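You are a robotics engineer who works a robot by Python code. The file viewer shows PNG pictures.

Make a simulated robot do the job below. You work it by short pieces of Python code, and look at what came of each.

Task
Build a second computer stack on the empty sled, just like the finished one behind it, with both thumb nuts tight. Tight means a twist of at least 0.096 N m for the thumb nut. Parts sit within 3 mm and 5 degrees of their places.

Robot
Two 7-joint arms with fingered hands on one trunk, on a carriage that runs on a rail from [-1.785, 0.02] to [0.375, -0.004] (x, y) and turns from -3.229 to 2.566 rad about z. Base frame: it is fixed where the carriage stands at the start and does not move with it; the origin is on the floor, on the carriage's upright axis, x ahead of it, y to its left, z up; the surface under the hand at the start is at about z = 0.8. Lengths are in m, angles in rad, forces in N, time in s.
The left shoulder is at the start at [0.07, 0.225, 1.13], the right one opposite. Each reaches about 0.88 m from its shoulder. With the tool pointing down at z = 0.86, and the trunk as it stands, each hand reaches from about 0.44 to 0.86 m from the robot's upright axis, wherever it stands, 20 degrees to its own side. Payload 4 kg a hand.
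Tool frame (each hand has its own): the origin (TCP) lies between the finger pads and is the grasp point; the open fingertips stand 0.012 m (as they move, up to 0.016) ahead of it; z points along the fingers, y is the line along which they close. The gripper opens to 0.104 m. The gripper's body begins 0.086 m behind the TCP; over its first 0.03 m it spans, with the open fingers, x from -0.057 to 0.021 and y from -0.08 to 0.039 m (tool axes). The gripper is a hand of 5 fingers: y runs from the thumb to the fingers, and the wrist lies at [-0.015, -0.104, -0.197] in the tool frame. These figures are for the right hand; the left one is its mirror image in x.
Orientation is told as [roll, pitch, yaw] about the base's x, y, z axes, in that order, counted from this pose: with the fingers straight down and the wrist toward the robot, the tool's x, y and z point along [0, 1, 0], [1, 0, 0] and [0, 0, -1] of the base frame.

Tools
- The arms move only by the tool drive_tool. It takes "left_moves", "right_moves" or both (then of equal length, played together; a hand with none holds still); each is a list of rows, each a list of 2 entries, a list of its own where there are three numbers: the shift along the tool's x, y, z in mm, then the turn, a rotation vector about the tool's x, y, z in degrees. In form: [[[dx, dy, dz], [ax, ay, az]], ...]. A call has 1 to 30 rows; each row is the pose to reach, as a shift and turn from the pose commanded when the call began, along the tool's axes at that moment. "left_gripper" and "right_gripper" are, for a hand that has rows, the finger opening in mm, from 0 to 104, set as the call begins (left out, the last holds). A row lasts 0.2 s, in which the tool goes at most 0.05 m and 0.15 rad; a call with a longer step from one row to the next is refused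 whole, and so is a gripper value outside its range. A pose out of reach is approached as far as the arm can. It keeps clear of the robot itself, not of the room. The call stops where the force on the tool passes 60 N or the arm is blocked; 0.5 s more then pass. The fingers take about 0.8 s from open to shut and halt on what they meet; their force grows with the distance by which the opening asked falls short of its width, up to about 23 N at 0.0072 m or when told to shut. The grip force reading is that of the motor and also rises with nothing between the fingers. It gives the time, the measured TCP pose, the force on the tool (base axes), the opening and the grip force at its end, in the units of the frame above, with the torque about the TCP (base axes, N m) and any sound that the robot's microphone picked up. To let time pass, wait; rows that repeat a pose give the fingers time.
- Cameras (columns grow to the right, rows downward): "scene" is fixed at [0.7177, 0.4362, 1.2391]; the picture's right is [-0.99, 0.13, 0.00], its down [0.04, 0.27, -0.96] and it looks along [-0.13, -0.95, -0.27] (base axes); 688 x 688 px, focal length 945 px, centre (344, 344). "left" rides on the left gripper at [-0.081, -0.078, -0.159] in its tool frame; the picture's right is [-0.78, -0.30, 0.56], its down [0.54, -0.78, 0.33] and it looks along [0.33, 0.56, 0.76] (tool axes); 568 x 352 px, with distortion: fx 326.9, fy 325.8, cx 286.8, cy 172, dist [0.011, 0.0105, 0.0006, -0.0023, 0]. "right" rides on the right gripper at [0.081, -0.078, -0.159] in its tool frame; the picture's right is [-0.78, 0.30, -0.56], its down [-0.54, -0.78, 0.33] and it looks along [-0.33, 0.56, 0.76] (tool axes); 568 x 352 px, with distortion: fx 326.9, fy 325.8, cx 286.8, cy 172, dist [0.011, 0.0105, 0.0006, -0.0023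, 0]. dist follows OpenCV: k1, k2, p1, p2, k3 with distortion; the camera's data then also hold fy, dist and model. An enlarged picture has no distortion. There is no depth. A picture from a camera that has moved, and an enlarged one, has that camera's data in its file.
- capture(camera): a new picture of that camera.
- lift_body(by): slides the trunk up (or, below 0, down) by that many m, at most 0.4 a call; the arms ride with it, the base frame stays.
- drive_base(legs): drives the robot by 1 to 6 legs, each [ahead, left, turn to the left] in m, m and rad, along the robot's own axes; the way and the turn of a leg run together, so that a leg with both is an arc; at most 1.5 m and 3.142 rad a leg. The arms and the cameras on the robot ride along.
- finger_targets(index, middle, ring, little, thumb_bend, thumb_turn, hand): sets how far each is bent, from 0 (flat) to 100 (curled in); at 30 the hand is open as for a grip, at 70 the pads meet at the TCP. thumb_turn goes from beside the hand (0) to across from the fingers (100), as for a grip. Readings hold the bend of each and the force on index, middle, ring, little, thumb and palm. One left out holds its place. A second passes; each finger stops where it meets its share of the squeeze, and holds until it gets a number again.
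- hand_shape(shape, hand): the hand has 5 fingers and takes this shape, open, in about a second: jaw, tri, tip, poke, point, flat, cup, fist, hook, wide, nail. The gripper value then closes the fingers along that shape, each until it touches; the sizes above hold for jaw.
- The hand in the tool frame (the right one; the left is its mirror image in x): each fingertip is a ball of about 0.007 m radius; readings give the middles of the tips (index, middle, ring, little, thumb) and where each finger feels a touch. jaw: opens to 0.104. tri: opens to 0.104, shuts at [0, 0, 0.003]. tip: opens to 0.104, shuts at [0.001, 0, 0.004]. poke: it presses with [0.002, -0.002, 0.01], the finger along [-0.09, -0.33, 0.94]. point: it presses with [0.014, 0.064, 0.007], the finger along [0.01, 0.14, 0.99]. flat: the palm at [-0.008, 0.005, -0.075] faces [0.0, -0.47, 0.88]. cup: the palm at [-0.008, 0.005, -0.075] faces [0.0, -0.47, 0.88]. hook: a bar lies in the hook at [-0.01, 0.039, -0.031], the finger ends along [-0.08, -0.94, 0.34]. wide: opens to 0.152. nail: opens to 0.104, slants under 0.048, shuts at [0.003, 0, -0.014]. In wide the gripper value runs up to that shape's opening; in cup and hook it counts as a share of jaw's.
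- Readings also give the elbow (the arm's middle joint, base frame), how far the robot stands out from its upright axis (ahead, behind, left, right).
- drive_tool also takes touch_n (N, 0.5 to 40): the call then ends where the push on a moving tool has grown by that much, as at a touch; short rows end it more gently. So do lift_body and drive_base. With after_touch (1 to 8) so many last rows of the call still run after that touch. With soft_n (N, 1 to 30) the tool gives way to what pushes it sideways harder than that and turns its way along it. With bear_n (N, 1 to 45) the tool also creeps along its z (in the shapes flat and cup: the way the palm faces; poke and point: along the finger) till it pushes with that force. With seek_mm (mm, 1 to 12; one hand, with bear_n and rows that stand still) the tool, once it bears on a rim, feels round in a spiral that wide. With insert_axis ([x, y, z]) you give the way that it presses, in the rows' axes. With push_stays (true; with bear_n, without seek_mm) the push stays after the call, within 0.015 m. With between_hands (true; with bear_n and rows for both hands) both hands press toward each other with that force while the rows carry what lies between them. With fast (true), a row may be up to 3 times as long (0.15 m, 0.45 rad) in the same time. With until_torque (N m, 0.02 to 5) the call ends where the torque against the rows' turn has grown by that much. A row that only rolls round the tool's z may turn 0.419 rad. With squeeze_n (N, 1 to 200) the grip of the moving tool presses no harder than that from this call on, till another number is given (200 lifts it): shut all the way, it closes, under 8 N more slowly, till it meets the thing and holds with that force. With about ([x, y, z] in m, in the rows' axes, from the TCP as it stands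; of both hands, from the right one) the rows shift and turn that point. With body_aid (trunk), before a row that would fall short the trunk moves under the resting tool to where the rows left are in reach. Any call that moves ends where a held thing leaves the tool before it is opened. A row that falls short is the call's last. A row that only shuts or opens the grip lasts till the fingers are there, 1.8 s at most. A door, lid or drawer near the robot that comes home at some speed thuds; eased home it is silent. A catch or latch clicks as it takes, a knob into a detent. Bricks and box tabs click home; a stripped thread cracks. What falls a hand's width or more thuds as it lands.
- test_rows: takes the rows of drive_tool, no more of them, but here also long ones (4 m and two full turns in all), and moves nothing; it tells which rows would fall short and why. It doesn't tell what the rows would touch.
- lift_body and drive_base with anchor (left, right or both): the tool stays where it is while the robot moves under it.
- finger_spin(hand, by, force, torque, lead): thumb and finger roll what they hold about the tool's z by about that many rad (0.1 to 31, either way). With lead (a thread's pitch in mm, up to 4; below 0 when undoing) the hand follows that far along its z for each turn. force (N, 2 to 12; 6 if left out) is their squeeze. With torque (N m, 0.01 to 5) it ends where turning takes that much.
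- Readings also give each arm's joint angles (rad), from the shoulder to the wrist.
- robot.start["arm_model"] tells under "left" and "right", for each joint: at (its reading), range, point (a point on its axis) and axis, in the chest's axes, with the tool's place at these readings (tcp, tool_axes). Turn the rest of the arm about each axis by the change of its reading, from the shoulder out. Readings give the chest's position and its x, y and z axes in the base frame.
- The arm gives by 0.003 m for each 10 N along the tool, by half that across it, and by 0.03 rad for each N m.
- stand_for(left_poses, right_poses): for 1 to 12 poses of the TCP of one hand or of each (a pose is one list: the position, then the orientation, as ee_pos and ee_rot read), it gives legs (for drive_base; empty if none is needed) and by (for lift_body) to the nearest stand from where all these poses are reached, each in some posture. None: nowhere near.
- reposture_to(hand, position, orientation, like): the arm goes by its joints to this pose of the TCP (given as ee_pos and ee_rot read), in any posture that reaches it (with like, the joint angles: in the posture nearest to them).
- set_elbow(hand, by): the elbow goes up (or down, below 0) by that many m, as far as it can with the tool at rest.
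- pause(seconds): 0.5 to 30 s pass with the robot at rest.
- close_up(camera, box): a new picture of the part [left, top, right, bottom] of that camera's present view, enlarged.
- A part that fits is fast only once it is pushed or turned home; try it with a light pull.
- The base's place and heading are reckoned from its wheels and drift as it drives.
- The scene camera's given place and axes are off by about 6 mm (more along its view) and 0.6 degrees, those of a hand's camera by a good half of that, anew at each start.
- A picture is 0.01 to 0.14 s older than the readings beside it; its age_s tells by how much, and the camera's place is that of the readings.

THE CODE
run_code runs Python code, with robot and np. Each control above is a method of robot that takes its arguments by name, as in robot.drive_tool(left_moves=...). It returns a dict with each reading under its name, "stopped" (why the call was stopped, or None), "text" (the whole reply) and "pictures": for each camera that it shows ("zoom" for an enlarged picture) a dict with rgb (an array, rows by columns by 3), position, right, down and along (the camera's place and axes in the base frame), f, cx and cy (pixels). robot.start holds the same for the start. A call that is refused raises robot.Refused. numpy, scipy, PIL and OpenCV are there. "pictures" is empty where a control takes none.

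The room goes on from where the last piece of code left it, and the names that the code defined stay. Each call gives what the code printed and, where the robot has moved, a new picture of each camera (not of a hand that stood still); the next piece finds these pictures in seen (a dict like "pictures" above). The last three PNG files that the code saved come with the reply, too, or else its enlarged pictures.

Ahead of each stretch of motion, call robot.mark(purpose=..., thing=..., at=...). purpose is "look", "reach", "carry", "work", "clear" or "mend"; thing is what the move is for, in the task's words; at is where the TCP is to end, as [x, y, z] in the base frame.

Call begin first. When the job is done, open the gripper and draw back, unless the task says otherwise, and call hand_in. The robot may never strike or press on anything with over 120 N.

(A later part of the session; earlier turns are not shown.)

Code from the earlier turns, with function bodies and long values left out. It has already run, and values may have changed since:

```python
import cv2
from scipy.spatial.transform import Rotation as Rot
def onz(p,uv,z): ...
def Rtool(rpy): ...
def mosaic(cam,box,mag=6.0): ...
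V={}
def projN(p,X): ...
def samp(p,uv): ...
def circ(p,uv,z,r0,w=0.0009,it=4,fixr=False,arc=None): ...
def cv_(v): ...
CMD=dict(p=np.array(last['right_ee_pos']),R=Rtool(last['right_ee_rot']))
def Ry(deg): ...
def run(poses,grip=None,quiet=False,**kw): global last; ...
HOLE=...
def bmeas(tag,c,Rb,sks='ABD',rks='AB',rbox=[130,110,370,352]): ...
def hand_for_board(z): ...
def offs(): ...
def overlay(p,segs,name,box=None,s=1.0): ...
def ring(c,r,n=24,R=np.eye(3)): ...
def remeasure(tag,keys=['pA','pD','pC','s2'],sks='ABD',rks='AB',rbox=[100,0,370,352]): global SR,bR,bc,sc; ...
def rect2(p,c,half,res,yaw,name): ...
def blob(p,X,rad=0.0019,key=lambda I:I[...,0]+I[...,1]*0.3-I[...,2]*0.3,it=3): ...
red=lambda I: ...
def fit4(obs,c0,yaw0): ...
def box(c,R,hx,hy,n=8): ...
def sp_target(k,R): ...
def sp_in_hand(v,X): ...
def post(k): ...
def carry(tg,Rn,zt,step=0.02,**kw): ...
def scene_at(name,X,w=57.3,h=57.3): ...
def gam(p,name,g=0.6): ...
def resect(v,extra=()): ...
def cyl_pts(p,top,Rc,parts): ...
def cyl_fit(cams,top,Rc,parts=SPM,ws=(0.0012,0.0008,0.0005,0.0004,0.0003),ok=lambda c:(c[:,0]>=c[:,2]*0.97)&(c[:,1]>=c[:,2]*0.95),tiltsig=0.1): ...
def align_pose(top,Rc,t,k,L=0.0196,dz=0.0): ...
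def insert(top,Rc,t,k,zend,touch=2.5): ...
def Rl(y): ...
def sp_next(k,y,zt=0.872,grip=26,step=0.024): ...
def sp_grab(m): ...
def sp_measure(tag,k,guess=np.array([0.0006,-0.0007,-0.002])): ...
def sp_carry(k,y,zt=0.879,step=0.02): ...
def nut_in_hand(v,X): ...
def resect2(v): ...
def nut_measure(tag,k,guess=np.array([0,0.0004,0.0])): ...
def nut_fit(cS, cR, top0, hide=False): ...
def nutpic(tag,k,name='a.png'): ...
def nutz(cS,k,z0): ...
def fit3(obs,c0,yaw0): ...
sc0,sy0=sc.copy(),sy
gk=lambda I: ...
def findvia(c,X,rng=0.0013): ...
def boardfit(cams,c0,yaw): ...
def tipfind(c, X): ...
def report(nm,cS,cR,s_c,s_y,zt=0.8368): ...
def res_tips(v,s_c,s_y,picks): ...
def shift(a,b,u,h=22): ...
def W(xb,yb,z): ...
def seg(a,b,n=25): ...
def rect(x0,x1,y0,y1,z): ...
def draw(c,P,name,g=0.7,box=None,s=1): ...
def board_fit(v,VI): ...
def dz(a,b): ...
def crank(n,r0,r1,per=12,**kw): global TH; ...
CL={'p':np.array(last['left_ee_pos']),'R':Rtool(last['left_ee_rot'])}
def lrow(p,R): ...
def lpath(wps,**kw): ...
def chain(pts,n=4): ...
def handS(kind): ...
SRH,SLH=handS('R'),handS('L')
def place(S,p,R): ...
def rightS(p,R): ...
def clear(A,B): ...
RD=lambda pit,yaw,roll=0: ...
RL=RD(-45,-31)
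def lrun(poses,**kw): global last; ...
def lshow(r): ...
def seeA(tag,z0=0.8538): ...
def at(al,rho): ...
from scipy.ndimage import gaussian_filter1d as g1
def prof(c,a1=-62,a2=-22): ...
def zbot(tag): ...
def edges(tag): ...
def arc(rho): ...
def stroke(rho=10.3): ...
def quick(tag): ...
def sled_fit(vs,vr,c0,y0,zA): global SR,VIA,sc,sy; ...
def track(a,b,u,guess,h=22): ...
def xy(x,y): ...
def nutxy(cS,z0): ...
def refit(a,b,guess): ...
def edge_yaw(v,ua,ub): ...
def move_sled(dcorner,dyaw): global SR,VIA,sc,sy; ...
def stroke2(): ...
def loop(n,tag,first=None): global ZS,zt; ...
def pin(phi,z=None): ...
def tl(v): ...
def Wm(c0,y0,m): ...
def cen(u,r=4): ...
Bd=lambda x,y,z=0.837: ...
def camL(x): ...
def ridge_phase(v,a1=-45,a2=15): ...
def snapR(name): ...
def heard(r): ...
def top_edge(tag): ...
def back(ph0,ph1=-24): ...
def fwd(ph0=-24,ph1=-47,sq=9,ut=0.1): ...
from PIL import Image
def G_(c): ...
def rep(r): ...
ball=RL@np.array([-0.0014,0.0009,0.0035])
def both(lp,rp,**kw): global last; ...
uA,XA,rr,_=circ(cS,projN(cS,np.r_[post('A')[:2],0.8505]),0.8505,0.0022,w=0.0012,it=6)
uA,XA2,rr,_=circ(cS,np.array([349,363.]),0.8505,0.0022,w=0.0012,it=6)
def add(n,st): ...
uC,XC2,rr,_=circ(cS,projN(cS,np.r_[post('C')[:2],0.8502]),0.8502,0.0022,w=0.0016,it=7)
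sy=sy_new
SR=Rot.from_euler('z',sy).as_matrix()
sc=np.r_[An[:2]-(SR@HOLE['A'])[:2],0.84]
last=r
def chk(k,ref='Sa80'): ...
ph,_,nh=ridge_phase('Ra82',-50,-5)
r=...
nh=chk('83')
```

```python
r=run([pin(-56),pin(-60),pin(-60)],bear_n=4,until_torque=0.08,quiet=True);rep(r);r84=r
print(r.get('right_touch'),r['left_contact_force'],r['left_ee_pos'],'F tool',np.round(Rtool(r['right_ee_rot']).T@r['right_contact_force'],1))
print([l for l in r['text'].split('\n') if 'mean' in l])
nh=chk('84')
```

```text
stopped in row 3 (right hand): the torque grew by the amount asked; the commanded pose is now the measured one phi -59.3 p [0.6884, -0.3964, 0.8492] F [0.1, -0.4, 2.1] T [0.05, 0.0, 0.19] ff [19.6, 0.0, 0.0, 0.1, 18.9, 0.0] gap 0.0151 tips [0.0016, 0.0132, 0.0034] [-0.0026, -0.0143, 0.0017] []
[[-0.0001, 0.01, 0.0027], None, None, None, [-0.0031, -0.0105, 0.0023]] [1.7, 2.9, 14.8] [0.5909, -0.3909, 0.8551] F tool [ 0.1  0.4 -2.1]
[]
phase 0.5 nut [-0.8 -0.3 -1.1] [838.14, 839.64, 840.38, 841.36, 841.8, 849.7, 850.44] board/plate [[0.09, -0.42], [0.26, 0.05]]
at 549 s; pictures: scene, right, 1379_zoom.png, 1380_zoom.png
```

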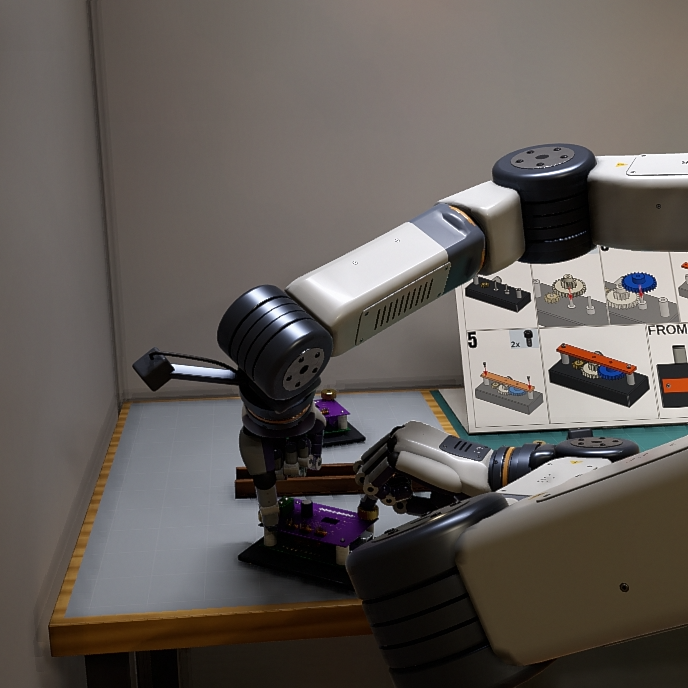

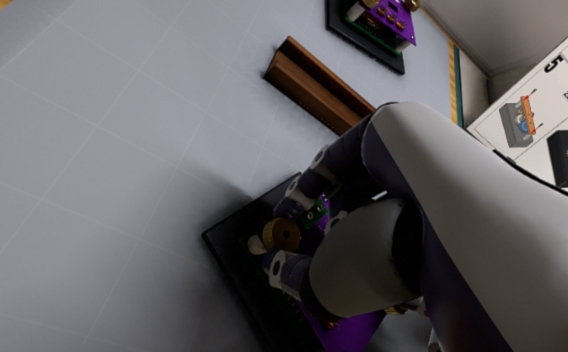

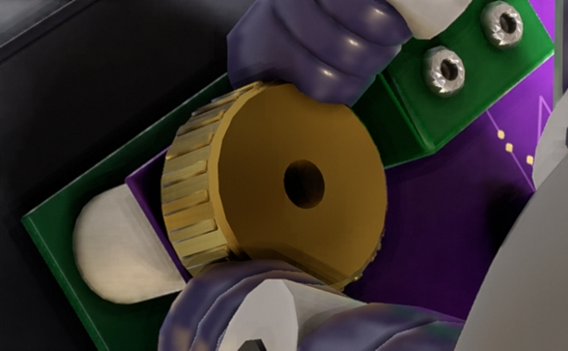

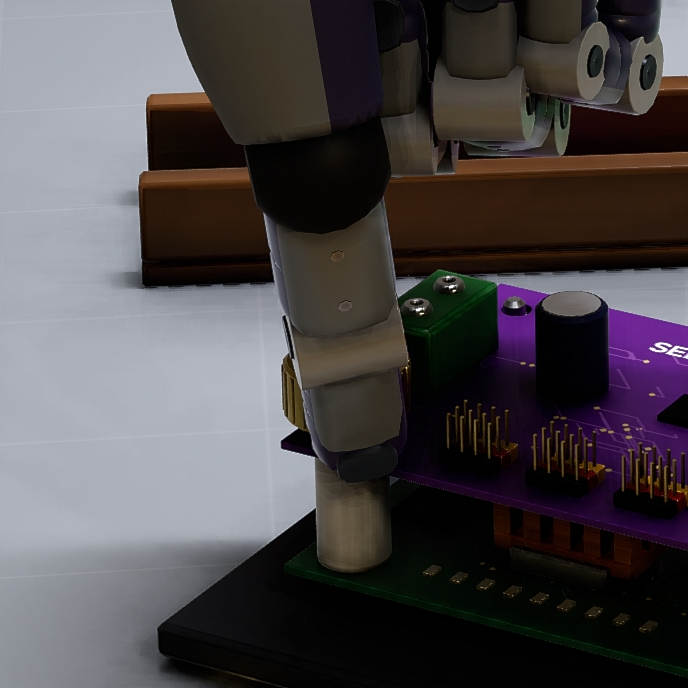

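```python
CMD['p']=np.array(last['right_ee_pos']);CMD['R']=Rtool(last['right_ee_rot']);pc=CMD['p'].copy()
CL['p']=np.array([0.5907,-0.3903,0.849])
Rb=Ry(np.degrees(last['right_ee_rot'][2])+3)
robot.mark(purpose="clear", thing="sled", at=[0.590,-0.390,0.865])
r=both([(CL['p']+[0,0,z],RL) for z in (0.002,0.006,0.011,0.015,0.016)],[(pc+[0,0,z],Rb) for z in (-0.0005,0.0003,0.001,0.0012,0.0012)]);lshow(r);rep(r);r85=r
print(r.get('right_touch'),[l for l in r['text'].split('\n') if 'mean' in l])
nh=chk('85')
```

```text
t 550.3 stopped: stopped in row 5 (right hand): the held thing left the tool; the commanded pose is now the measured one | Lpos [0.5926, -0.3918, 0.8614] [ -0.5 -45.1 -30.8] cmd [ 0.5907 -0.3903  0.865 ] F [0.3, 0.1, 3.4] ff [3.8, 0.0, 0.1, 0.1, 0.0, 0.0] tip [-0.0043, -0.0104, -0.002] touch [[-0.0039, -0.012, 0.003], None, None, None, None] q [0.99, -0.023, -1.712, 1.628, -0.442, -1.681, 1.667] elbow [0.6002, -0.006, 0.9612] | R [0.6914, -0.4001, 0.8498] [2.7, -2.8, 0.3] []
stopped in row 5 (right hand): the held thing left the tool; the commanded pose is now the measured one phi -56.9 p [0.6914, -0.4001, 0.8498] F [2.7, -2.8, 0.3] T [0.03, -0.03, -0.03] ff [0.0, 0.0, 0.0, 0.1, 0.0, 0.0] gap 0.007 tips [0.0016, 0.0069, 0.0014] [0.01, 0.0012, -0.0018] []
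None []
phase 7.9 nut [-3.1  3.9 -0.7] [838.2, 839.04, 839.58, 840.18, 848.28, 849.14, 849.52] board/plate [[1.18, 1.88], [-0.81, -0.63]]
at 550 s; pictures: scene, right, left, 1383_zoom.png, 1384_zoom.png
```

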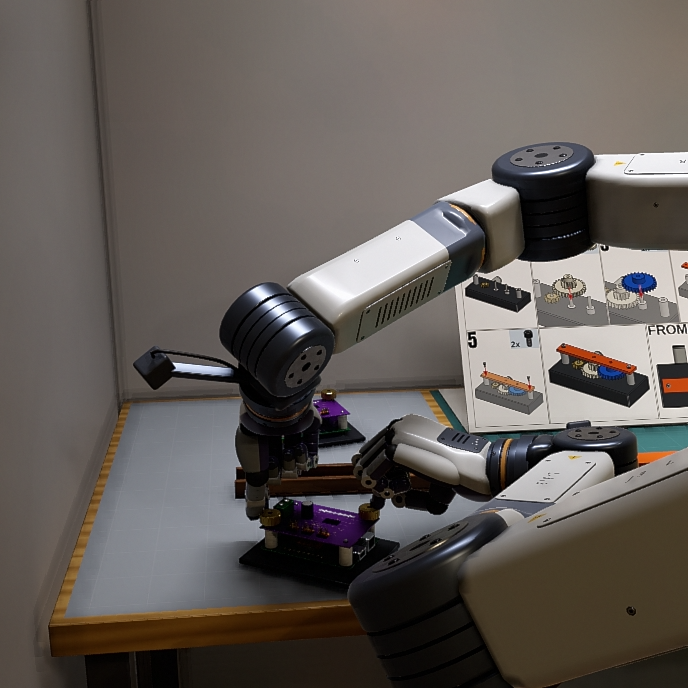

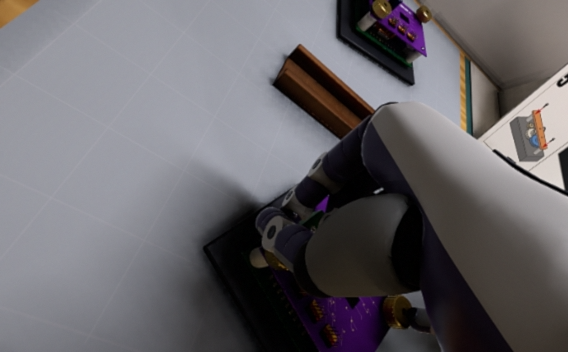

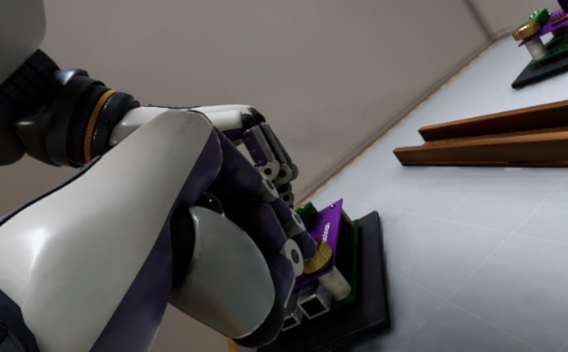

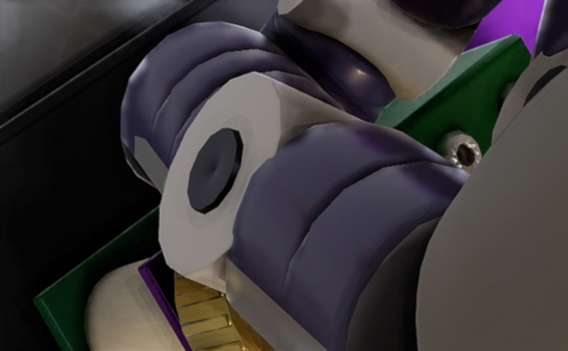

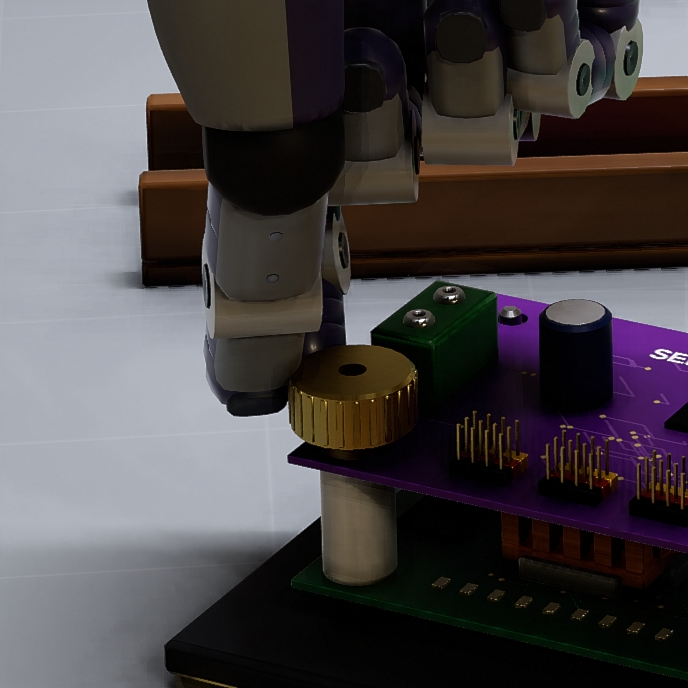

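```python
V['S85']=mosaic('scene',[225,470,410,605],6.0);cS=cv_('S85');Image.fromarray(G_(cS)).save('b.png')
c=cv_('Sa85');uA,XA4,rr,_=circ(c,np.array([352,369.]),0.8505,0.0022,w=0.0012,it=6);print('A scene',XA4,rr)
def phS(c,X,a1=-45,a2=45):
    a0=np.arctan2(*(c['position']-X)[[1,0]]);an=np.degrees(a0)+np.arange(a1,a2,0.25);zs=np.linspace(-0.0075,-0.0025,12)
    Q=X+np.stack(np.broadcast_arrays(0.01*np.cos(np.radians(an))[None,:],0.01*np.sin(np.radians(an))[None,:],zs[:,None]),-1)
    I=np.log(samp(c,projN(c,Q))[...,:2].mean((0,2))+8);G=np.abs(g1(I,1.5,order=1));G-=G.mean();z=(G*np.exp(1j*24*np.radians(an))).sum()
    return round(float(np.degrees(np.angle(z))/24%15),1),round(float(abs(z)),1)
def edge_yaw(c,a,b,z):
    P,Q=onz(c,np.array(a,float),z),onz(c,np.array(b,float),z);d=P-Q;return np.degrees(np.arctan2(d[1],d[0])),P,Q
print('phase 61',phS(cv_('S62'),XA,-25,45),'77',phS(cv_('Sa77'),XA2),'85',phS(c,XA4))
print(last['text'])
```

```text
A scene [ 0.6865 -0.3918  0.8505] 0.0022572499476924334
phase 61 (12.2, 0.6) 77 (0.5, 2.1) 85 (2.5, 2.0)
time_s: 550.3
left_ee_pos: [0.5926, -0.3918, 0.8614]
left_ee_rot: [-0.008, -0.787, -0.538]
left_contact_force: [0.3, 0.1, 3.4]
left_torque: [0.0, 0.04, -0.02]
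left_finger_gap: 0.0
left_grip_force: 0.1
left_shape: poke
left_bend: [75.0, 93.0, 95.0, 96.0, 100.0, 100.0]
left_finger forces: [3.8, 0.0, 0.1, 0.1, 0.0, 0.0]
left_fingertips: [[-0.0043, -0.0104, -0.002], [0.0088, -0.0034, -0.0468], [0.0243, -0.0071, -0.0551], [0.037, -0.0088, -0.0599], [-0.0062, -0.0037, -0.0407]]
left_touch: [[-0.0039, -0.012, 0.003], -, -, -, -]
left_joint angles: [0.99, -0.023, -1.712, 1.628, -0.442, -1.681, 1.667]
left_elbow: [0.6002, -0.006, 0.9612]
right_ee_pos: [0.6914, -0.4001, 0.8498]
right_ee_rot: [0.002, 0.003, -1.61]
right_contact_force: [2.7, -2.8, 0.3]
right_torque: [0.03, -0.03, -0.03]
right_finger_gap: 0.007
right_grip_force: 18.3
right_shape: tip
right_bend: [71.0, 96.0, 98.0, 99.0, 74.0, 98.0]
right_finger forces: [0.0, 0.0, 0.0, 0.1, 0.0, 0.0]
right_fingertips: [[0.0016, 0.0069, 0.0014], [-0.0094, -0.0043, -0.0522], [-0.0254, -0.007, -0.0602], [-0.0356, -0.0081, -0.0656], [0.01, 0.0012, -0.0018]]
right_joint angles: [1.539, 0.213, -1.845, 1.309, 1.098, -1.679, 2.227]
right_elbow: [0.4121, -0.4459, 1.1338]
left joints allow a turn about the tool's z of: [2.094, -0.698]
right joints allow a turn about the tool's z of: [1.222, -1.745]
trunk travel left (down, up): [-0.645, 0.295]
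robot x, y, heading: [0.1969, -0.0049, -0.521]
stands out: [0.666, 1.981, 0.306, 1.188]
chest position: [0.1972, -0.0022, 1.15]
chest axes: [[0.8665, -0.4992, -0.0005], [0.4992, 0.8665, -0.0004], [0.0006, 0.0001, 1.0]]
stopped in row 5 (right hand): the held thing left the tool; the commanded pose is now the measured one
at 550 s; pictures: b.png
```

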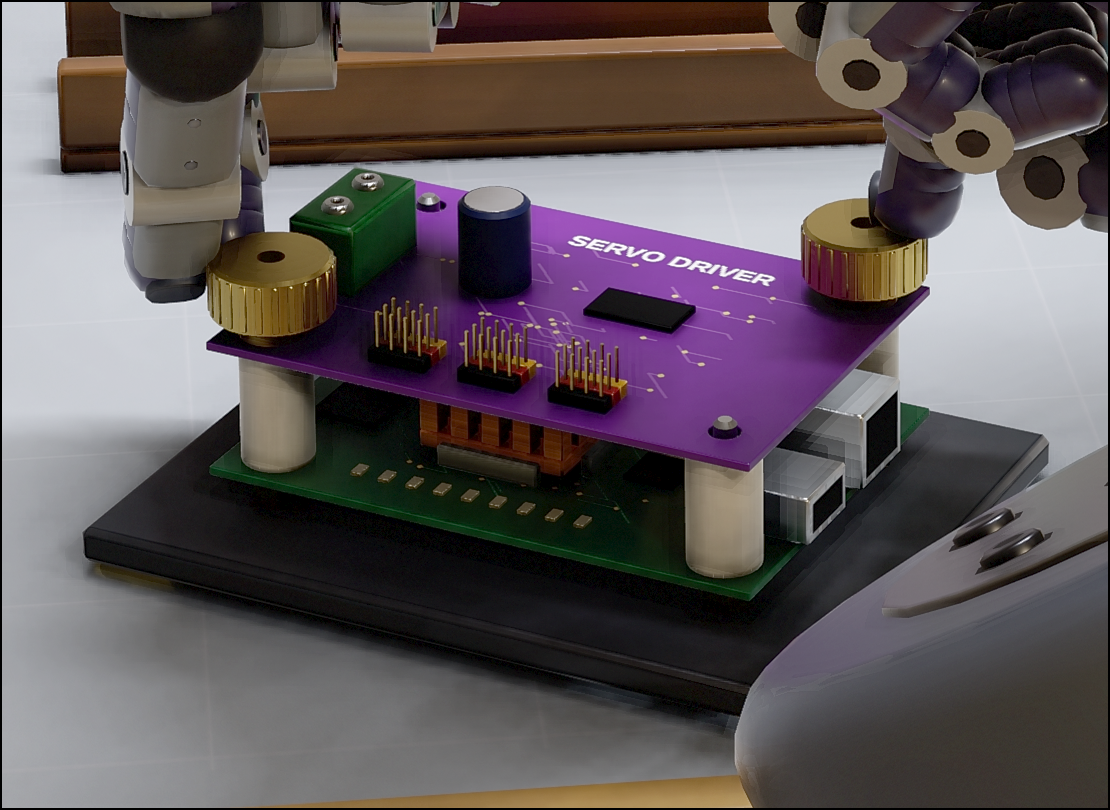

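```python
V['S86']=mosaic('scene',[235,480,395,590],6.0)
V['L86']=mosaic('left',[275,215,350,290],6.0)
CL['p']=np.array(last['left_ee_pos'])
r=lrun([(CL['p']+d,RL) for d in ([0,0,0.004],[-0.001,0.001,0.009],[-0.002,0.001,0.012],[-0.002,0.001,0.012])])
V['S87']=mosaic('scene',[235,480,395,590],6.0)
a,b=cv_('S86'),cv_('S87')
def G2(c,g=0.5): return (np.clip(c['rgb']/255.,0,1)**g*255).astype(np.uint8)
o=np.array([-60,-60])
for nm,u in [('A corner',(212,345)),('D corner',(748,464)),('C corner',(925,291)),('B hole',(428,203)),('text',(670,262)),('chip',(640,305)),('terminal',(352,196)),('nut A hole',(270,256)),('nut C side',(840,270)),('green A',(215,470)),('green D',(752,596)),('plate',(88,535))]:
    print(nm,shift(a,b,np.array(u)+o,h=14))
cr=lambda c,x,y:cv2.resize(G2(c)[y-30:y+30,x-60:x+60],None,fx=6,fy=6,interpolation=cv2.INTER_CUBIC)
Image.fromarray(np.vstack([np.hstack([cr(a,210,278),cr(a,805,240)]),np.hstack([cr(b,210,278),cr(b,805,240)])])).save('a.png')
```

```text
t 551.3 stopped: stopped in row 3 (right hand): the held thing left the tool; the commanded pose is now the measured one | Lpos [0.5916, -0.3919, 0.8648] [ -0.2 -45.1 -31.1] cmd [ 0.5906 -0.3908  0.8734] F [-0.4, 0.6, -0.2] ff [0.0, 0.1, 0.0, 0.0, 0.0, 0.0] tip [-0.0039, -0.0016, 0.0016] touch None q [0.988, -0.021, -1.705, 1.632, -0.442, -1.682, 1.656] elbow [0.6002, -0.006, 0.9612] | R [0.6914, -0.4006, 0.8496] [1.6, -0.1, 0.4] ['heard: pop']
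A corner [0.27000001072883606, 0.7799999713897705]
D corner [0.9700000286102295, 0.3199999928474426]
C corner [0.25999999046325684, 0.09000000357627869]
B hole [-0.07000000029802322, 0.4300000071525574]
text [0.07000000029802322, 0.3499999940395355]
chip [0.1599999964237213, 0.4000000059604645]
terminal [0.05000000074505806, 0.6800000071525574]
nut A hole [0.3100000023841858, 0.4399999976158142]
nut C side [0.4300000071525574, -0.4300000071525574]
green A [0.27000001072883606, 0.6000000238418579]
green D [1.1399999856948853, 0.1599999964237213]
plate [0.3499999940395355, 0.6299999952316284]
at 552 s; pictures: scene, a.png
```

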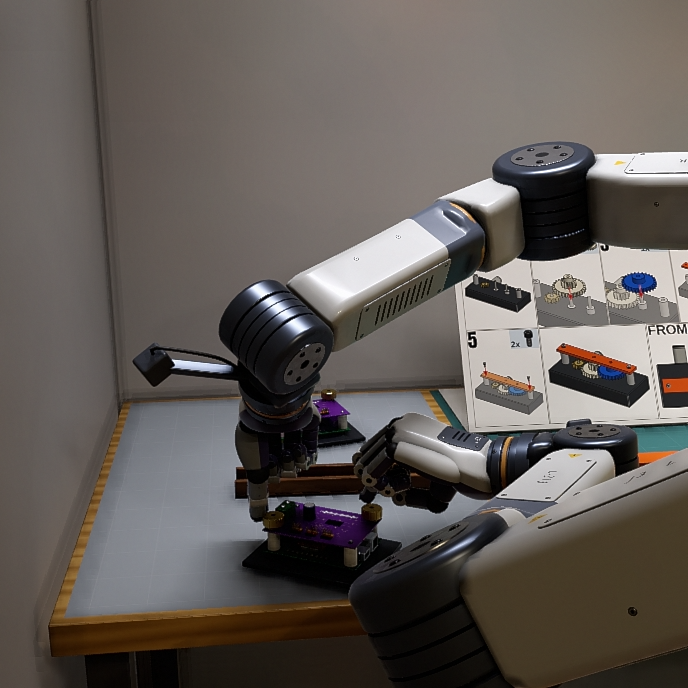

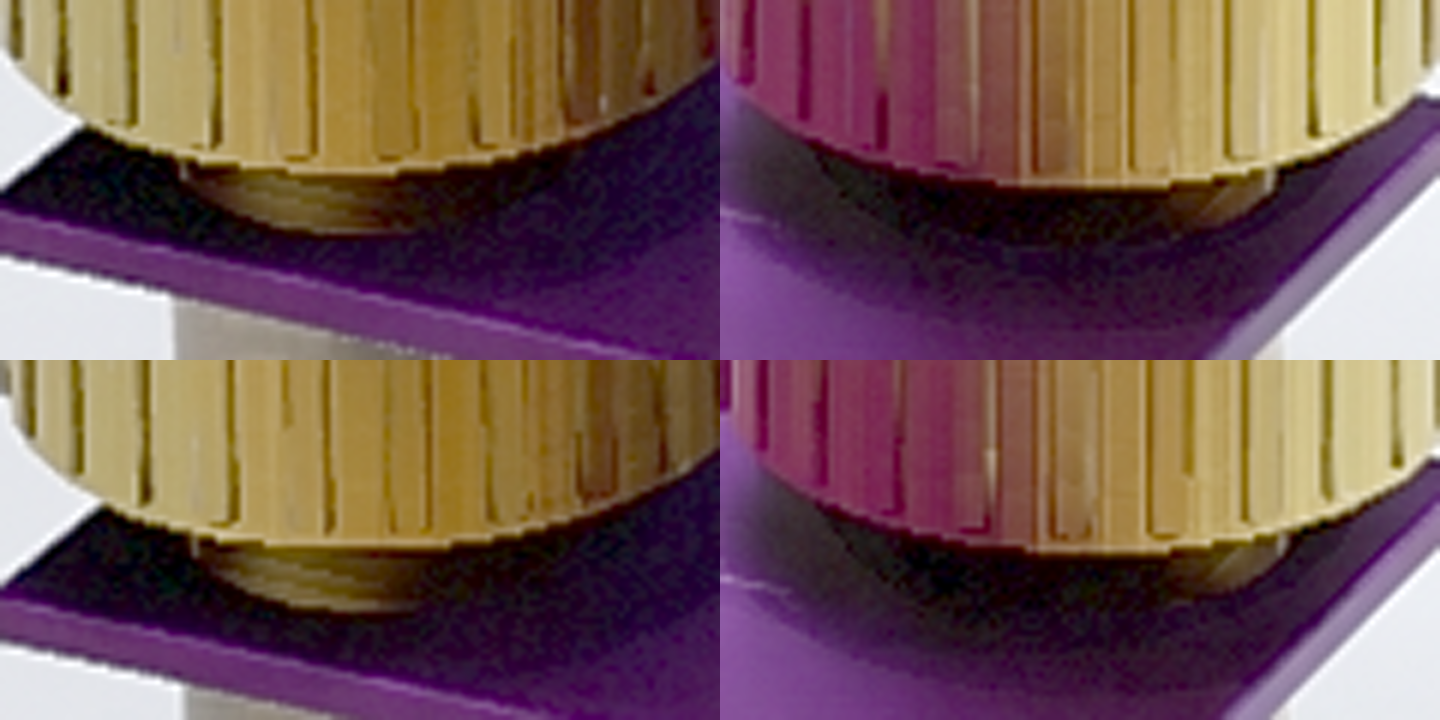

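```python
def sledfit(name):
    global sc,sy,SR
    c=cv_(name);o=[]
    for k,z in (('A',0.8505),('C',0.8502)):
        best=None
        for dx in np.arange(-0.008,0.0081,0.001):
            for dy in np.arange(-0.012,0.0121,0.002):
                Y=np.r_[post(k)[:2]+[dx,dy],z];s=np.percentile(samp(c,projN(c,Y+ring([0,0,0],0.0048,24))).mean(1),15)-samp(c,projN(c,Y+ring([0,0,0],0.0012,12))).mean()
                if best is None or s>best[0]: best=(s,Y)
        u,X,rr,_=circ(c,projN(c,best[1]),z,0.0022,w=0.0012,it=6);o.append(X);print(k,X,round(rr*1000,2))
    d=(o[0]-o[1])[:2];sy=np.arctan2(d[1],d[0])-np.arctan2(0.052,0.08);SR=Rot.from_euler('z',sy).as_matrix()
    sc=np.r_[o[0][:2]+[0.0001,0.0003]-(SR@HOLE['A'])[:2],0.84]
    print('span',round(np.linalg.norm(d),4),'sled',sc,np.degrees(sy),'from start mm',round(np.linalg.norm((sc-sc0)[:2])*1000,1),'deg',round(np.degrees(sy-sy0),1))
    return o
o=sledfit('S87');print(phS(cv_('S87'),o[0]),phS(cv_('S87'),o[1]),'C earlier',phS(cv_('S79'),XC2))
rep(last);print(last['left_fingertips'][0],last['left_bend'])
```

```text
A [ 0.6862 -0.3908  0.8505] 2.27
C [ 0.5908 -0.3913  0.8502] 2.26
span 0.0955 sled [ 0.6386 -0.3907  0.84  ] -32.75711281010838 from start mm 24.6 deg -12.7
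(3.2, 2.5) (1.3, 1.7) C earlier (12.4, 1.7)
stopped in row 3 (right hand): the held thing left the tool; the commanded pose is now the measured one phi -59.6 p [0.6914, -0.4006, 0.8496] F [1.6, -0.1, 0.4] T [0.01, 0.0, -0.02] ff [0.1, 0.0, 0.0, 0.1, 0.1, 0.1] gap 0.0056 tips [0.0008, 0.0062, 0.0028] [0.0091, 0.0014, -0.0009] ['heard: pop']
[-0.0039, -0.0016, 0.0016] [71.0, 93.0, 95.0, 96.0, 100.0, 100.0]
at 552 s; pictures: none, as the robot has not moved
```

```python
robot.mark(purpose="mend", thing="thumb nut", at=[0.6863,-0.3905,0.866])
CMD['p']=np.array(last['right_ee_pos']);CMD['R']=Rtool(last['right_ee_rot']);pc,Rc_=CMD['p'].copy(),CMD['R'].copy()
CL['p']=np.array(last['left_ee_pos'])
pLC=np.r_[post('C')[:2]-ball[:2]+[0.0015,0],0.8635]
r=both([(CL['p']+(pLC-CL['p'])*s,RL) for s in (0.3,0.7,1,1,1)],[(pc+[0.002,-0.002,0.004],Rc_),(pc+[0.002,-0.002,0.011],Rc_),(pc+[0,0.001,0.0155],Ry(-88)),(np.r_[post('A')[:2]+[0.001,-0.003],0.866],Ry(-81)),(np.r_[post('A')[:2],0.866],Ry(-76))]);lshow(r);rep(r)
if not r['stopped']:
    robot.mark(purpose="work", thing="sled", at=[float(pLC[0]),float(pLC[1]),0.855])
    r=robot.drive_tool(left_moves=[[[0,0,0],[0,0,0]]]*7,bear_n=15,push_stays=True,insert_axis=(RL.T@[0,0,-1]).tolist());last=r;lshow(r)
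    CMD['p']=np.array(r['right_ee_pos'])+[0.0008,-0.001,0]
    robot.mark(purpose="reach", thing="thumb nut", at=[0.6863,-0.3905,0.859])
    r=run([pin(-38,0.866),pin(-31,0.864),pin(-26,0.8615),pin(-25,0.8595),pin(-25,0.859)],grip=21,quiet=True);rep(r);print(r['left_contact_force'],r['left_ee_pos'],r['left_fingertips'][0])
    nh=chk('88','Sa88')
```

```text
t 555.1 stopped: None | Lpos [0.59, -0.388, 0.8606] [ -0.2 -45.1 -31.1] cmd [ 0.5905 -0.3881  0.8635] F [0.4, -0.3, 0.6] ff [0.0, 0.0, 0.0, 0.0, 0.0, 0.1] tip [-0.0028, 0.0004, 0.0025] touch None q [0.983, -0.016, -1.709, 1.642, -0.449, -1.688, 1.656] elbow [0.5998, -0.0031, 0.9597] | R [0.684, -0.3907, 0.8669] [0.0, -0.5, -0.3] []
None phi -43.3 p [0.684, -0.3907, 0.8669] F [0.0, -0.5, -0.3] T [-0.03, 0.04, -0.01] ff [0.0, 0.0, 0.0, 0.0, 0.0, 0.0] gap 0.0051 tips [0.0007, 0.0092, 0.0033] [-0.0012, -0.0103, 0.003] []
t 557.1 stopped: None | Lpos [0.5916, -0.3873, 0.8417] [ -0.5 -45.3 -30.5] cmd [ 0.5905 -0.3881  0.8635] F [4.5, -0.6, 7.6] ff [9.3, 0.0, 0.0, 0.0, 0.0, 0.0] tip [-0.0006, 0.0053, 0.0042] touch [[-0.0026, 0.0062, -0.0055], None, None, None, None] q [0.949, -0.017, -1.724, 1.593, -0.483, -1.66, 1.693] elbow [0.5953, -0.0019, 0.9458] | R [0.6855, -0.3889, 0.8676] [-0.5, 0.9, 0.6] ['heard: snap']
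None phi -24.7 p [0.6854, -0.3893, 0.862] F [-0.5, 0.5, 5.3] T [0.09, 0.05, 0.0] ff [0.1, 0.0, 0.0, 0.0, 5.6, 0.0] gap 0.021 tips [-0.0002, 0.017, 0.0037] [-0.0005, -0.0193, 0.0031] []
[11.9, -1.5, 17.0] [0.5944, -0.3859, 0.8412] [-0.0032, 0.0045, 0.0044]
phase 7.5 nut [-6.1 -1.7 11.8] [] board/plate [[-0.0, 0.01], [0.0, 0.01]]
at 559 s; pictures: scene, right, left, 1401_zoom.png, 1402_zoom.png
```

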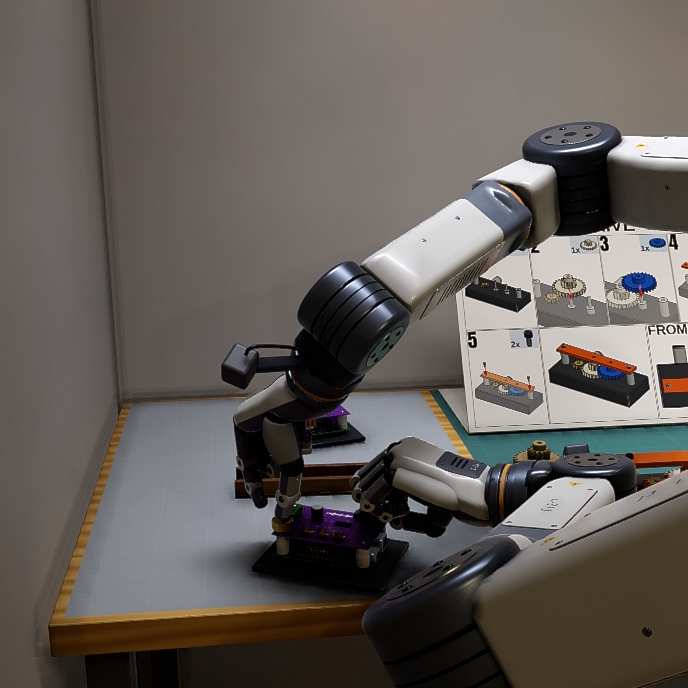

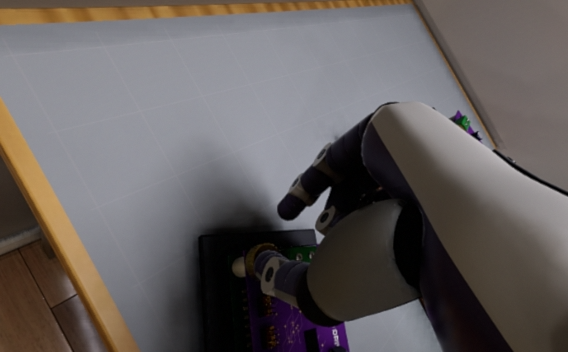

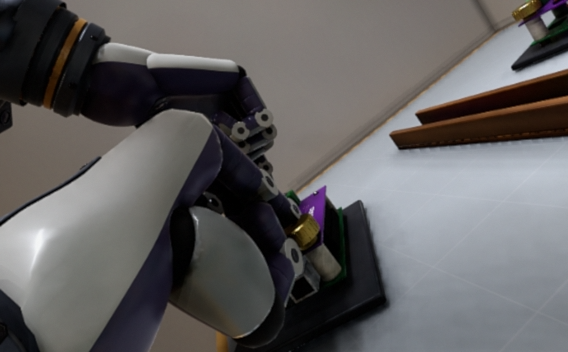

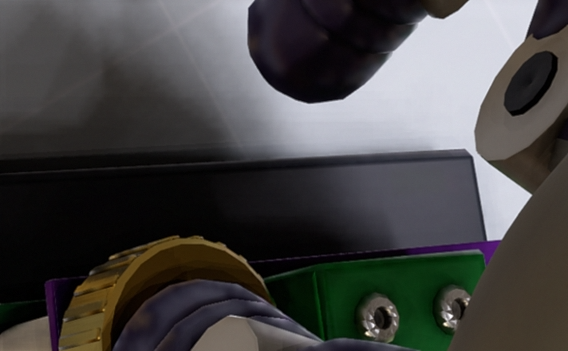

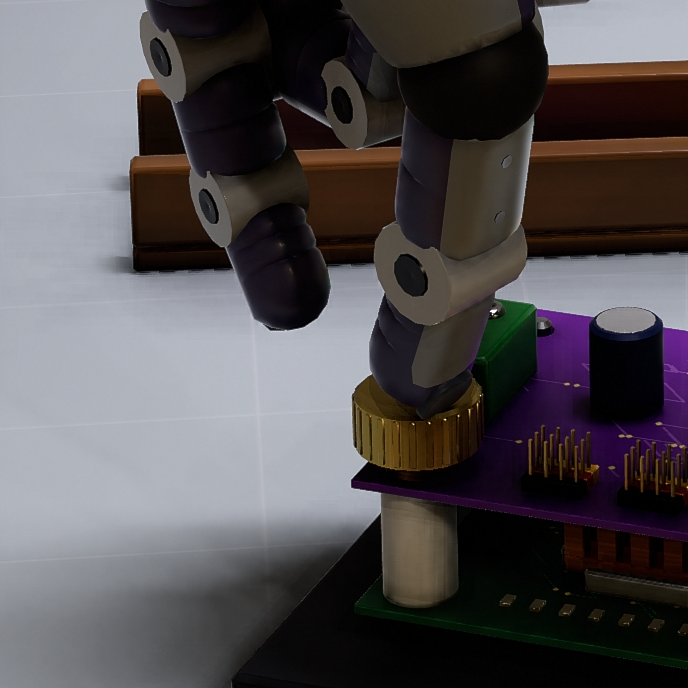

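```python
V['S89']=mosaic('scene',[235,470,425,610],6.0);cS=cv_('S89');Image.fromarray(G_(cS)).save('b.png')
V['L89']=mosaic('left',[250,170,400,320],6.0);Image.fromarray(G_(V['L89'])).save('a.png')
print(last['text'])
```

```text
time_s: 558.6
left_ee_pos: [0.5944, -0.3859, 0.8412]
left_ee_rot: [-0.018, -0.797, -0.521]
left_contact_force: [11.9, -1.5, 17.0]
left_still pressing with: 15
left_torque: [-0.01, 0.16, 0.05]
left_finger_gap: 0.0
left_grip_force: 0.0
left_shape: poke
left_bend: [68.0, 93.0, 95.0, 96.0, 100.0, 100.0]
left_finger forces: [22.9, 0.0, 0.0, 0.0, 0.0, 0.1]
left_fingertips: [[-0.0032, 0.0045, 0.0044], [0.0088, -0.0034, -0.0468], [0.0243, -0.0071, -0.0551], [0.037, -0.0088, -0.0599], [-0.0064, -0.0027, -0.0411]]
left_touch: [[-0.0043, 0.0031, -0.0054], -, -, -, -]
left_joint angles: [0.946, -0.016, -1.723, 1.583, -0.492, -1.655, 1.7]
left_elbow: [0.5949, 0.0001, 0.9517]
right_ee_pos: [0.6854, -0.3893, 0.862]
right_ee_rot: [-0.001, 0.003, -1.003]
right_contact_force: [-0.5, 0.5, 5.3]
right_torque: [0.09, 0.05, 0.0]
right_finger_gap: 0.021
right_grip_force: 0.1
right_shape: tip
right_bend: [62.0, 93.0, 95.0, 96.0, 61.0, 100.0]
right_finger forces: [0.1, 0.0, 0.0, 0.0, 5.6, 0.0]
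right_fingertips: [[-0.0002, 0.017, 0.0037], [-0.0079, -0.0033, -0.0467], [-0.0249, -0.0072, -0.055], [-0.036, -0.0087, -0.0621], [-0.0005, -0.0193, 0.0031]]
right_touch: [-, -, -, -, [0.0017, -0.0218, 0.0118]]
right_joint angles: [1.59, 0.391, -1.869, 1.607, 0.932, -1.41, 1.845]
right_elbow: [0.3675, -0.4905, 1.1514]
right joints allow a turn about the tool's z of: [1.92, -1.222]
trunk travel left (down, up): [-0.645, 0.295]
robot x, y, heading: [0.1968, -0.0049, -0.521]
stands out: [0.66, 1.981, 0.306, 1.188]
chest position: [0.1958, -0.0008, 1.1504]
chest axes: [[0.8665, -0.4991, 0.0008], [0.4991, 0.8665, -0.0011], [-0.0001, 0.0014, 1.0]]
at 559 s; pictures: b.png, a.png
```

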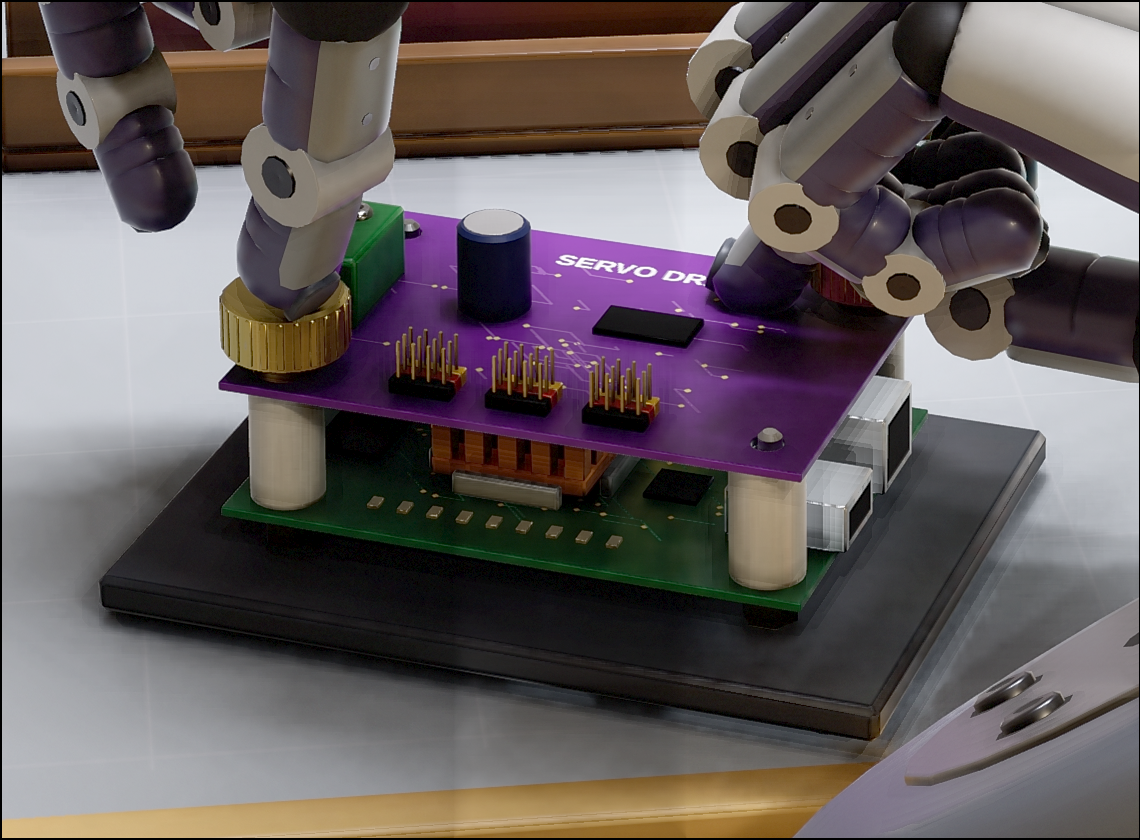

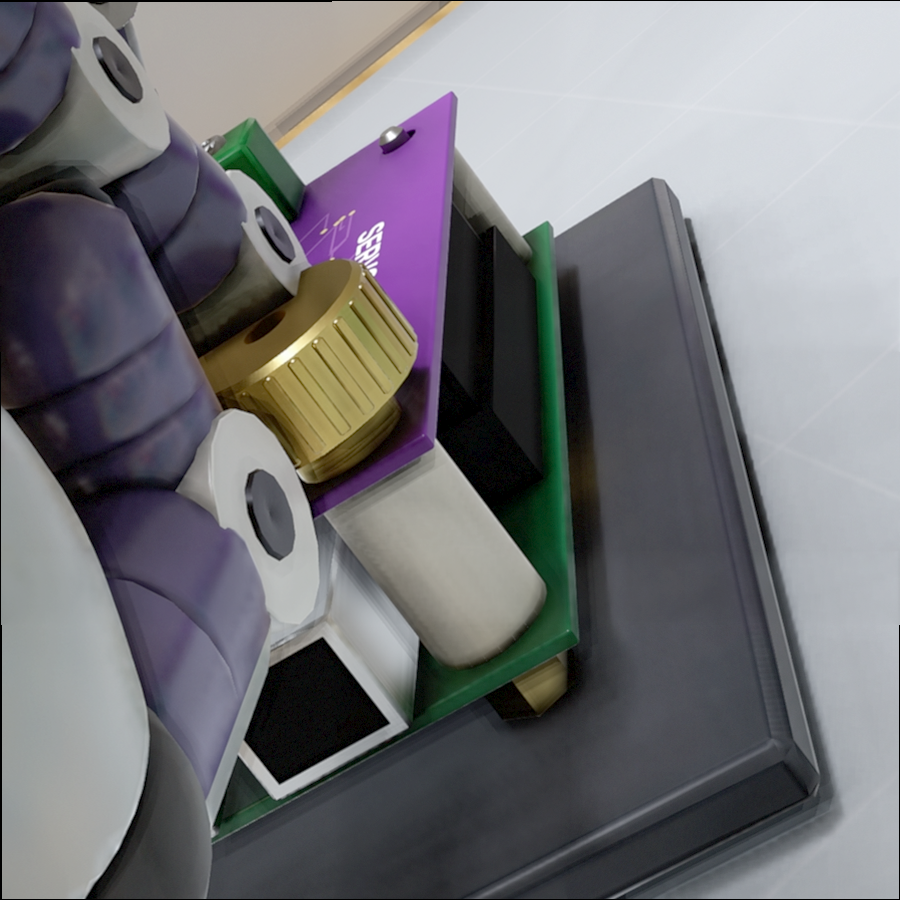

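```python
c0_=cv_('S85');c1_=cv_('S89')
# same corners in the earlier picture (pose known) and now
sy85=np.radians(-33.3)
pts0=[((207,345),0.8372),((751,466),0.8372),((210,470),0.8125),((752,597),0.8125),((84,533),0.8065),((1046,436),0.8065)]
pts1=[((219,383),0.8372),((801,473),0.8372),((221,511),0.8125),((802,607),0.8125),((100,583),0.8065),((1043,431),0.8065)]
P0=np.array([onz(c0_,np.array(u,float),z)[:2] for u,z in pts0]);P1=np.array([onz(c1_,np.array(u,float),z)[:2] for u,z in pts1])
m0,m1=P0.mean(0),P1.mean(0);H=(P0-m0).T@(P1-m1);th=np.arctan2(H[0,1]-H[1,0],H[0,0]+H[1,1]);R2=np.array([[np.cos(th),-np.sin(th)],[np.sin(th),np.cos(th)]])
print('turn',np.degrees(th),'res mm',np.round(((P0-m0)@R2.T+m1-P1)*1000,1).tolist())
A85=XA4[:2]+[0.0001,0.0003];An=np.r_[R2@(A85-m0)+m1,0.8449]
sy=sy85+th;SR=Rot.from_euler('z',sy).as_matrix();sc=np.r_[An[:2]-(SR@HOLE['A'])[:2],0.84]
print('A',post('A'),'C',post('C'),'sled',sc,np.degrees(sy),'from start mm',np.round((sc-sc0)[:2]*1000,1),round(np.linalg.norm((sc-sc0)[:2])*1000,1),'deg',round(np.degrees(sy-sy0),1))
print('left ball',np.array(last['left_ee_pos'])+Rtool(last['left_ee_rot'])@last['left_fingertips'][0],'thumb',np.array(last['right_ee_pos'])+Rtool(last['right_ee_rot'])@last['right_fingertips'][4])
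print('plate corners',P1[4:],[W(x,y,0.8) for x,y in((60,47),(-60,47))])
```

```text
turn 6.687290219294059 res mm [[-0.5, 0.3], [-0.5, 0.9], [0.1, -0.2], [0.2, -0.0], [0.1, -0.5], [0.6, -0.4]]
A [ 0.6759 -0.3776  0.8449] C [ 0.5811 -0.3882  0.8449] sled [ 0.6285 -0.3829  0.84  ] -26.612709780705938 from start mm [-34.1  13.4] 36.7 deg -6.5
left ball [ 0.5982 -0.3919  0.8414] thumb [ 0.6746 -0.3733  0.859 ]
plate corners [[ 0.7062 -0.3695]
 [ 0.55   -0.399 ]] [array([ 0.7032, -0.3677,  0.8   ]), array([ 0.5959, -0.314 ,  0.8   ])]
at 559 s; pictures: none, as the robot has not moved
```

```python
CL['p']=np.array([0.5915,-0.386,0.835])
pl=CL['p'].copy()
lp1=[(pl+d,RL) for d in ([0.004,-0.0005,0.001],[0.007,-0.001,0.006],[0.008,-0.001,0.016],[0.007,0.001,0.029],[0.003,0.010,0.040])]
sv=dict(CL);CL['p']=lp1[-1][0]
lp2=lpath([(np.array([0.585,-0.30,0.878]),RL),(np.array([0.63,-0.20,0.89]),RD(-30,-24)),(np.array([0.66,-0.14,0.90]),RD(-22,-20))],step=0.04,rad=0.04)
CL.update(sv)
pr,Rr=np.array(last['right_ee_pos'])+[0,0,0.005],CMD['R']
print(len(lp1+lp2),[round(clear(place(SLH,*q),rightS(pr,Rr)),3) for q in lp1+lp2])
print([round(float((place(SLH,*q)[:,2]-SLH[:,3]).min()),3) for q in lp1+lp2])
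print(robot.test_rows(left_moves=[lrow(*q) for q in lp1+lp2])['text'])
for yaw in (-50,-65,-90):
    print(yaw,clear(place(SLH,*lp2[-1]),rightS(np.array([0.61,-0.39,0.85]),Ry(yaw))))
```

```text
14 [np.float64(0.035), np.float64(0.031), np.float64(0.027), np.float64(0.024), np.float64(0.025), np.float64(0.033), np.float64(0.049), np.float64(0.053), np.float64(0.05), np.float64(0.054), np.float64(0.067), np.float64(0.086), np.float64(0.095), np.float64(0.094)]
[0.828, 0.833, 0.843, 0.856, 0.867, 0.867, 0.869, 0.871, 0.874, 0.877, 0.881, 0.886, 0.889, 0.891]
every row is in reach
left fingertips at the last pose, as now bent (base frame): [[0.663, -0.146, 0.895], [0.643, -0.126, 0.939], [0.642, -0.109, 0.945], [0.643, -0.096, 0.95], [0.64, -0.141, 0.934]]
-50 0.06564014193745152
-65 0.05362196812724307
-90 0.05970212957011539
at 559 s; pictures: scene
```

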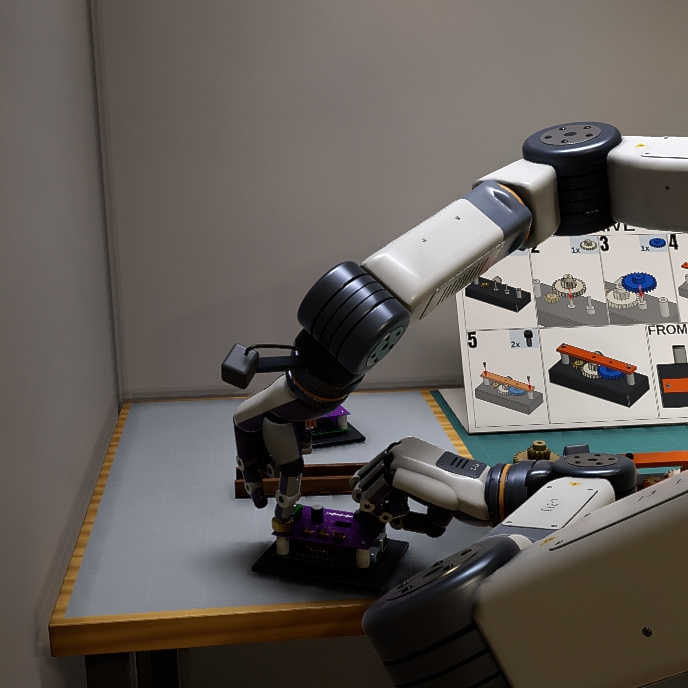

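```python
for n in ('Rt3','Ra7','Ra8'):
    st=V[n]['st'];print(n,st['left_ee_pos'],np.degrees(st['left_ee_rot']),st['left_joint angles'],st['left_elbow'],st['chest position'])
st=V['Rt3']['st'];pH=np.array(st['left_ee_pos']);RH=Rtool(st['left_ee_rot'])
sv=dict(CL);CL['p']=lp1[-1][0]
lp2=lpath([(np.array([0.585,-0.30,0.878]),RL),(np.array([0.655,-0.16,0.90]),RD(-22,-20)),(pH,RH)],step=0.045,rad=0.05)
CL.update(sv)
print(len(lp1+lp2),[float(round(clear(place(SLH,*q),rightS(pr,Rr)),3)) for q in lp1+lp2])
print([np.round(q[0],3).tolist() for q in lp2])
print(robot.test_rows(left_moves=[lrow(*q) for q in lp1+lp2])['text'])
```

```text
Rt3 [0.6234, -0.0507, 1.2059] [-0.1719 -0.2292  0.0573] [2.349, 0.745, -1.468, 2.114, 1.759, -1.995, 1.806] [0.6398, 0.2517, 1.3218] [0.195, -0.0036, 1.1385]
Ra7 [0.6237, -0.0509, 1.2058] [-0.1719 -0.2292  0.0573] [2.342, 0.749, -1.468, 2.122, 1.756, -1.993, 1.813] [0.6396, 0.2534, 1.3279] [0.1958, -0.0022, 1.1416]
Ra8 [0.6237, -0.0508, 1.2058] [-0.1719 -0.2292  0.0573] [2.342, 0.749, -1.47, 2.122, 1.756, -1.991, 1.813] [0.6396, 0.2534, 1.3279] [0.1959, -0.0021, 1.1416]
20 [0.035, 0.031, 0.027, 0.024, 0.025, 0.035, 0.051, 0.049, 0.049, 0.062, 0.078, 0.08, 0.088, 0.107, 0.132, 0.15, 0.171, 0.197, 0.217, 0.226]
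[[0.592, -0.355, 0.876], [0.589, -0.317, 0.878], [0.598, -0.278, 0.882], [0.615, -0.239, 0.888], [0.634, -0.202, 0.893], [0.647, -0.171, 0.907], [0.651, -0.149, 0.934], [0.648, -0.134, 0.972], [0.644, -0.12, 1.011], [0.639, -0.106, 1.05], [0.635, -0.092, 1.089], [0.631, -0.079, 1.128], [0.627, -0.065, 1.167], [0.625, -0.055, 1.194], [0.623, -0.051, 1.206]]
every row is in reach
left fingertips at the last pose, as now bent (base frame): [[0.627, -0.055, 1.199], [0.62, -0.042, 1.25], [0.616, -0.026, 1.258], [0.614, -0.014, 1.264], [0.62, -0.057, 1.244]]
at 559 s; pictures: scene
```

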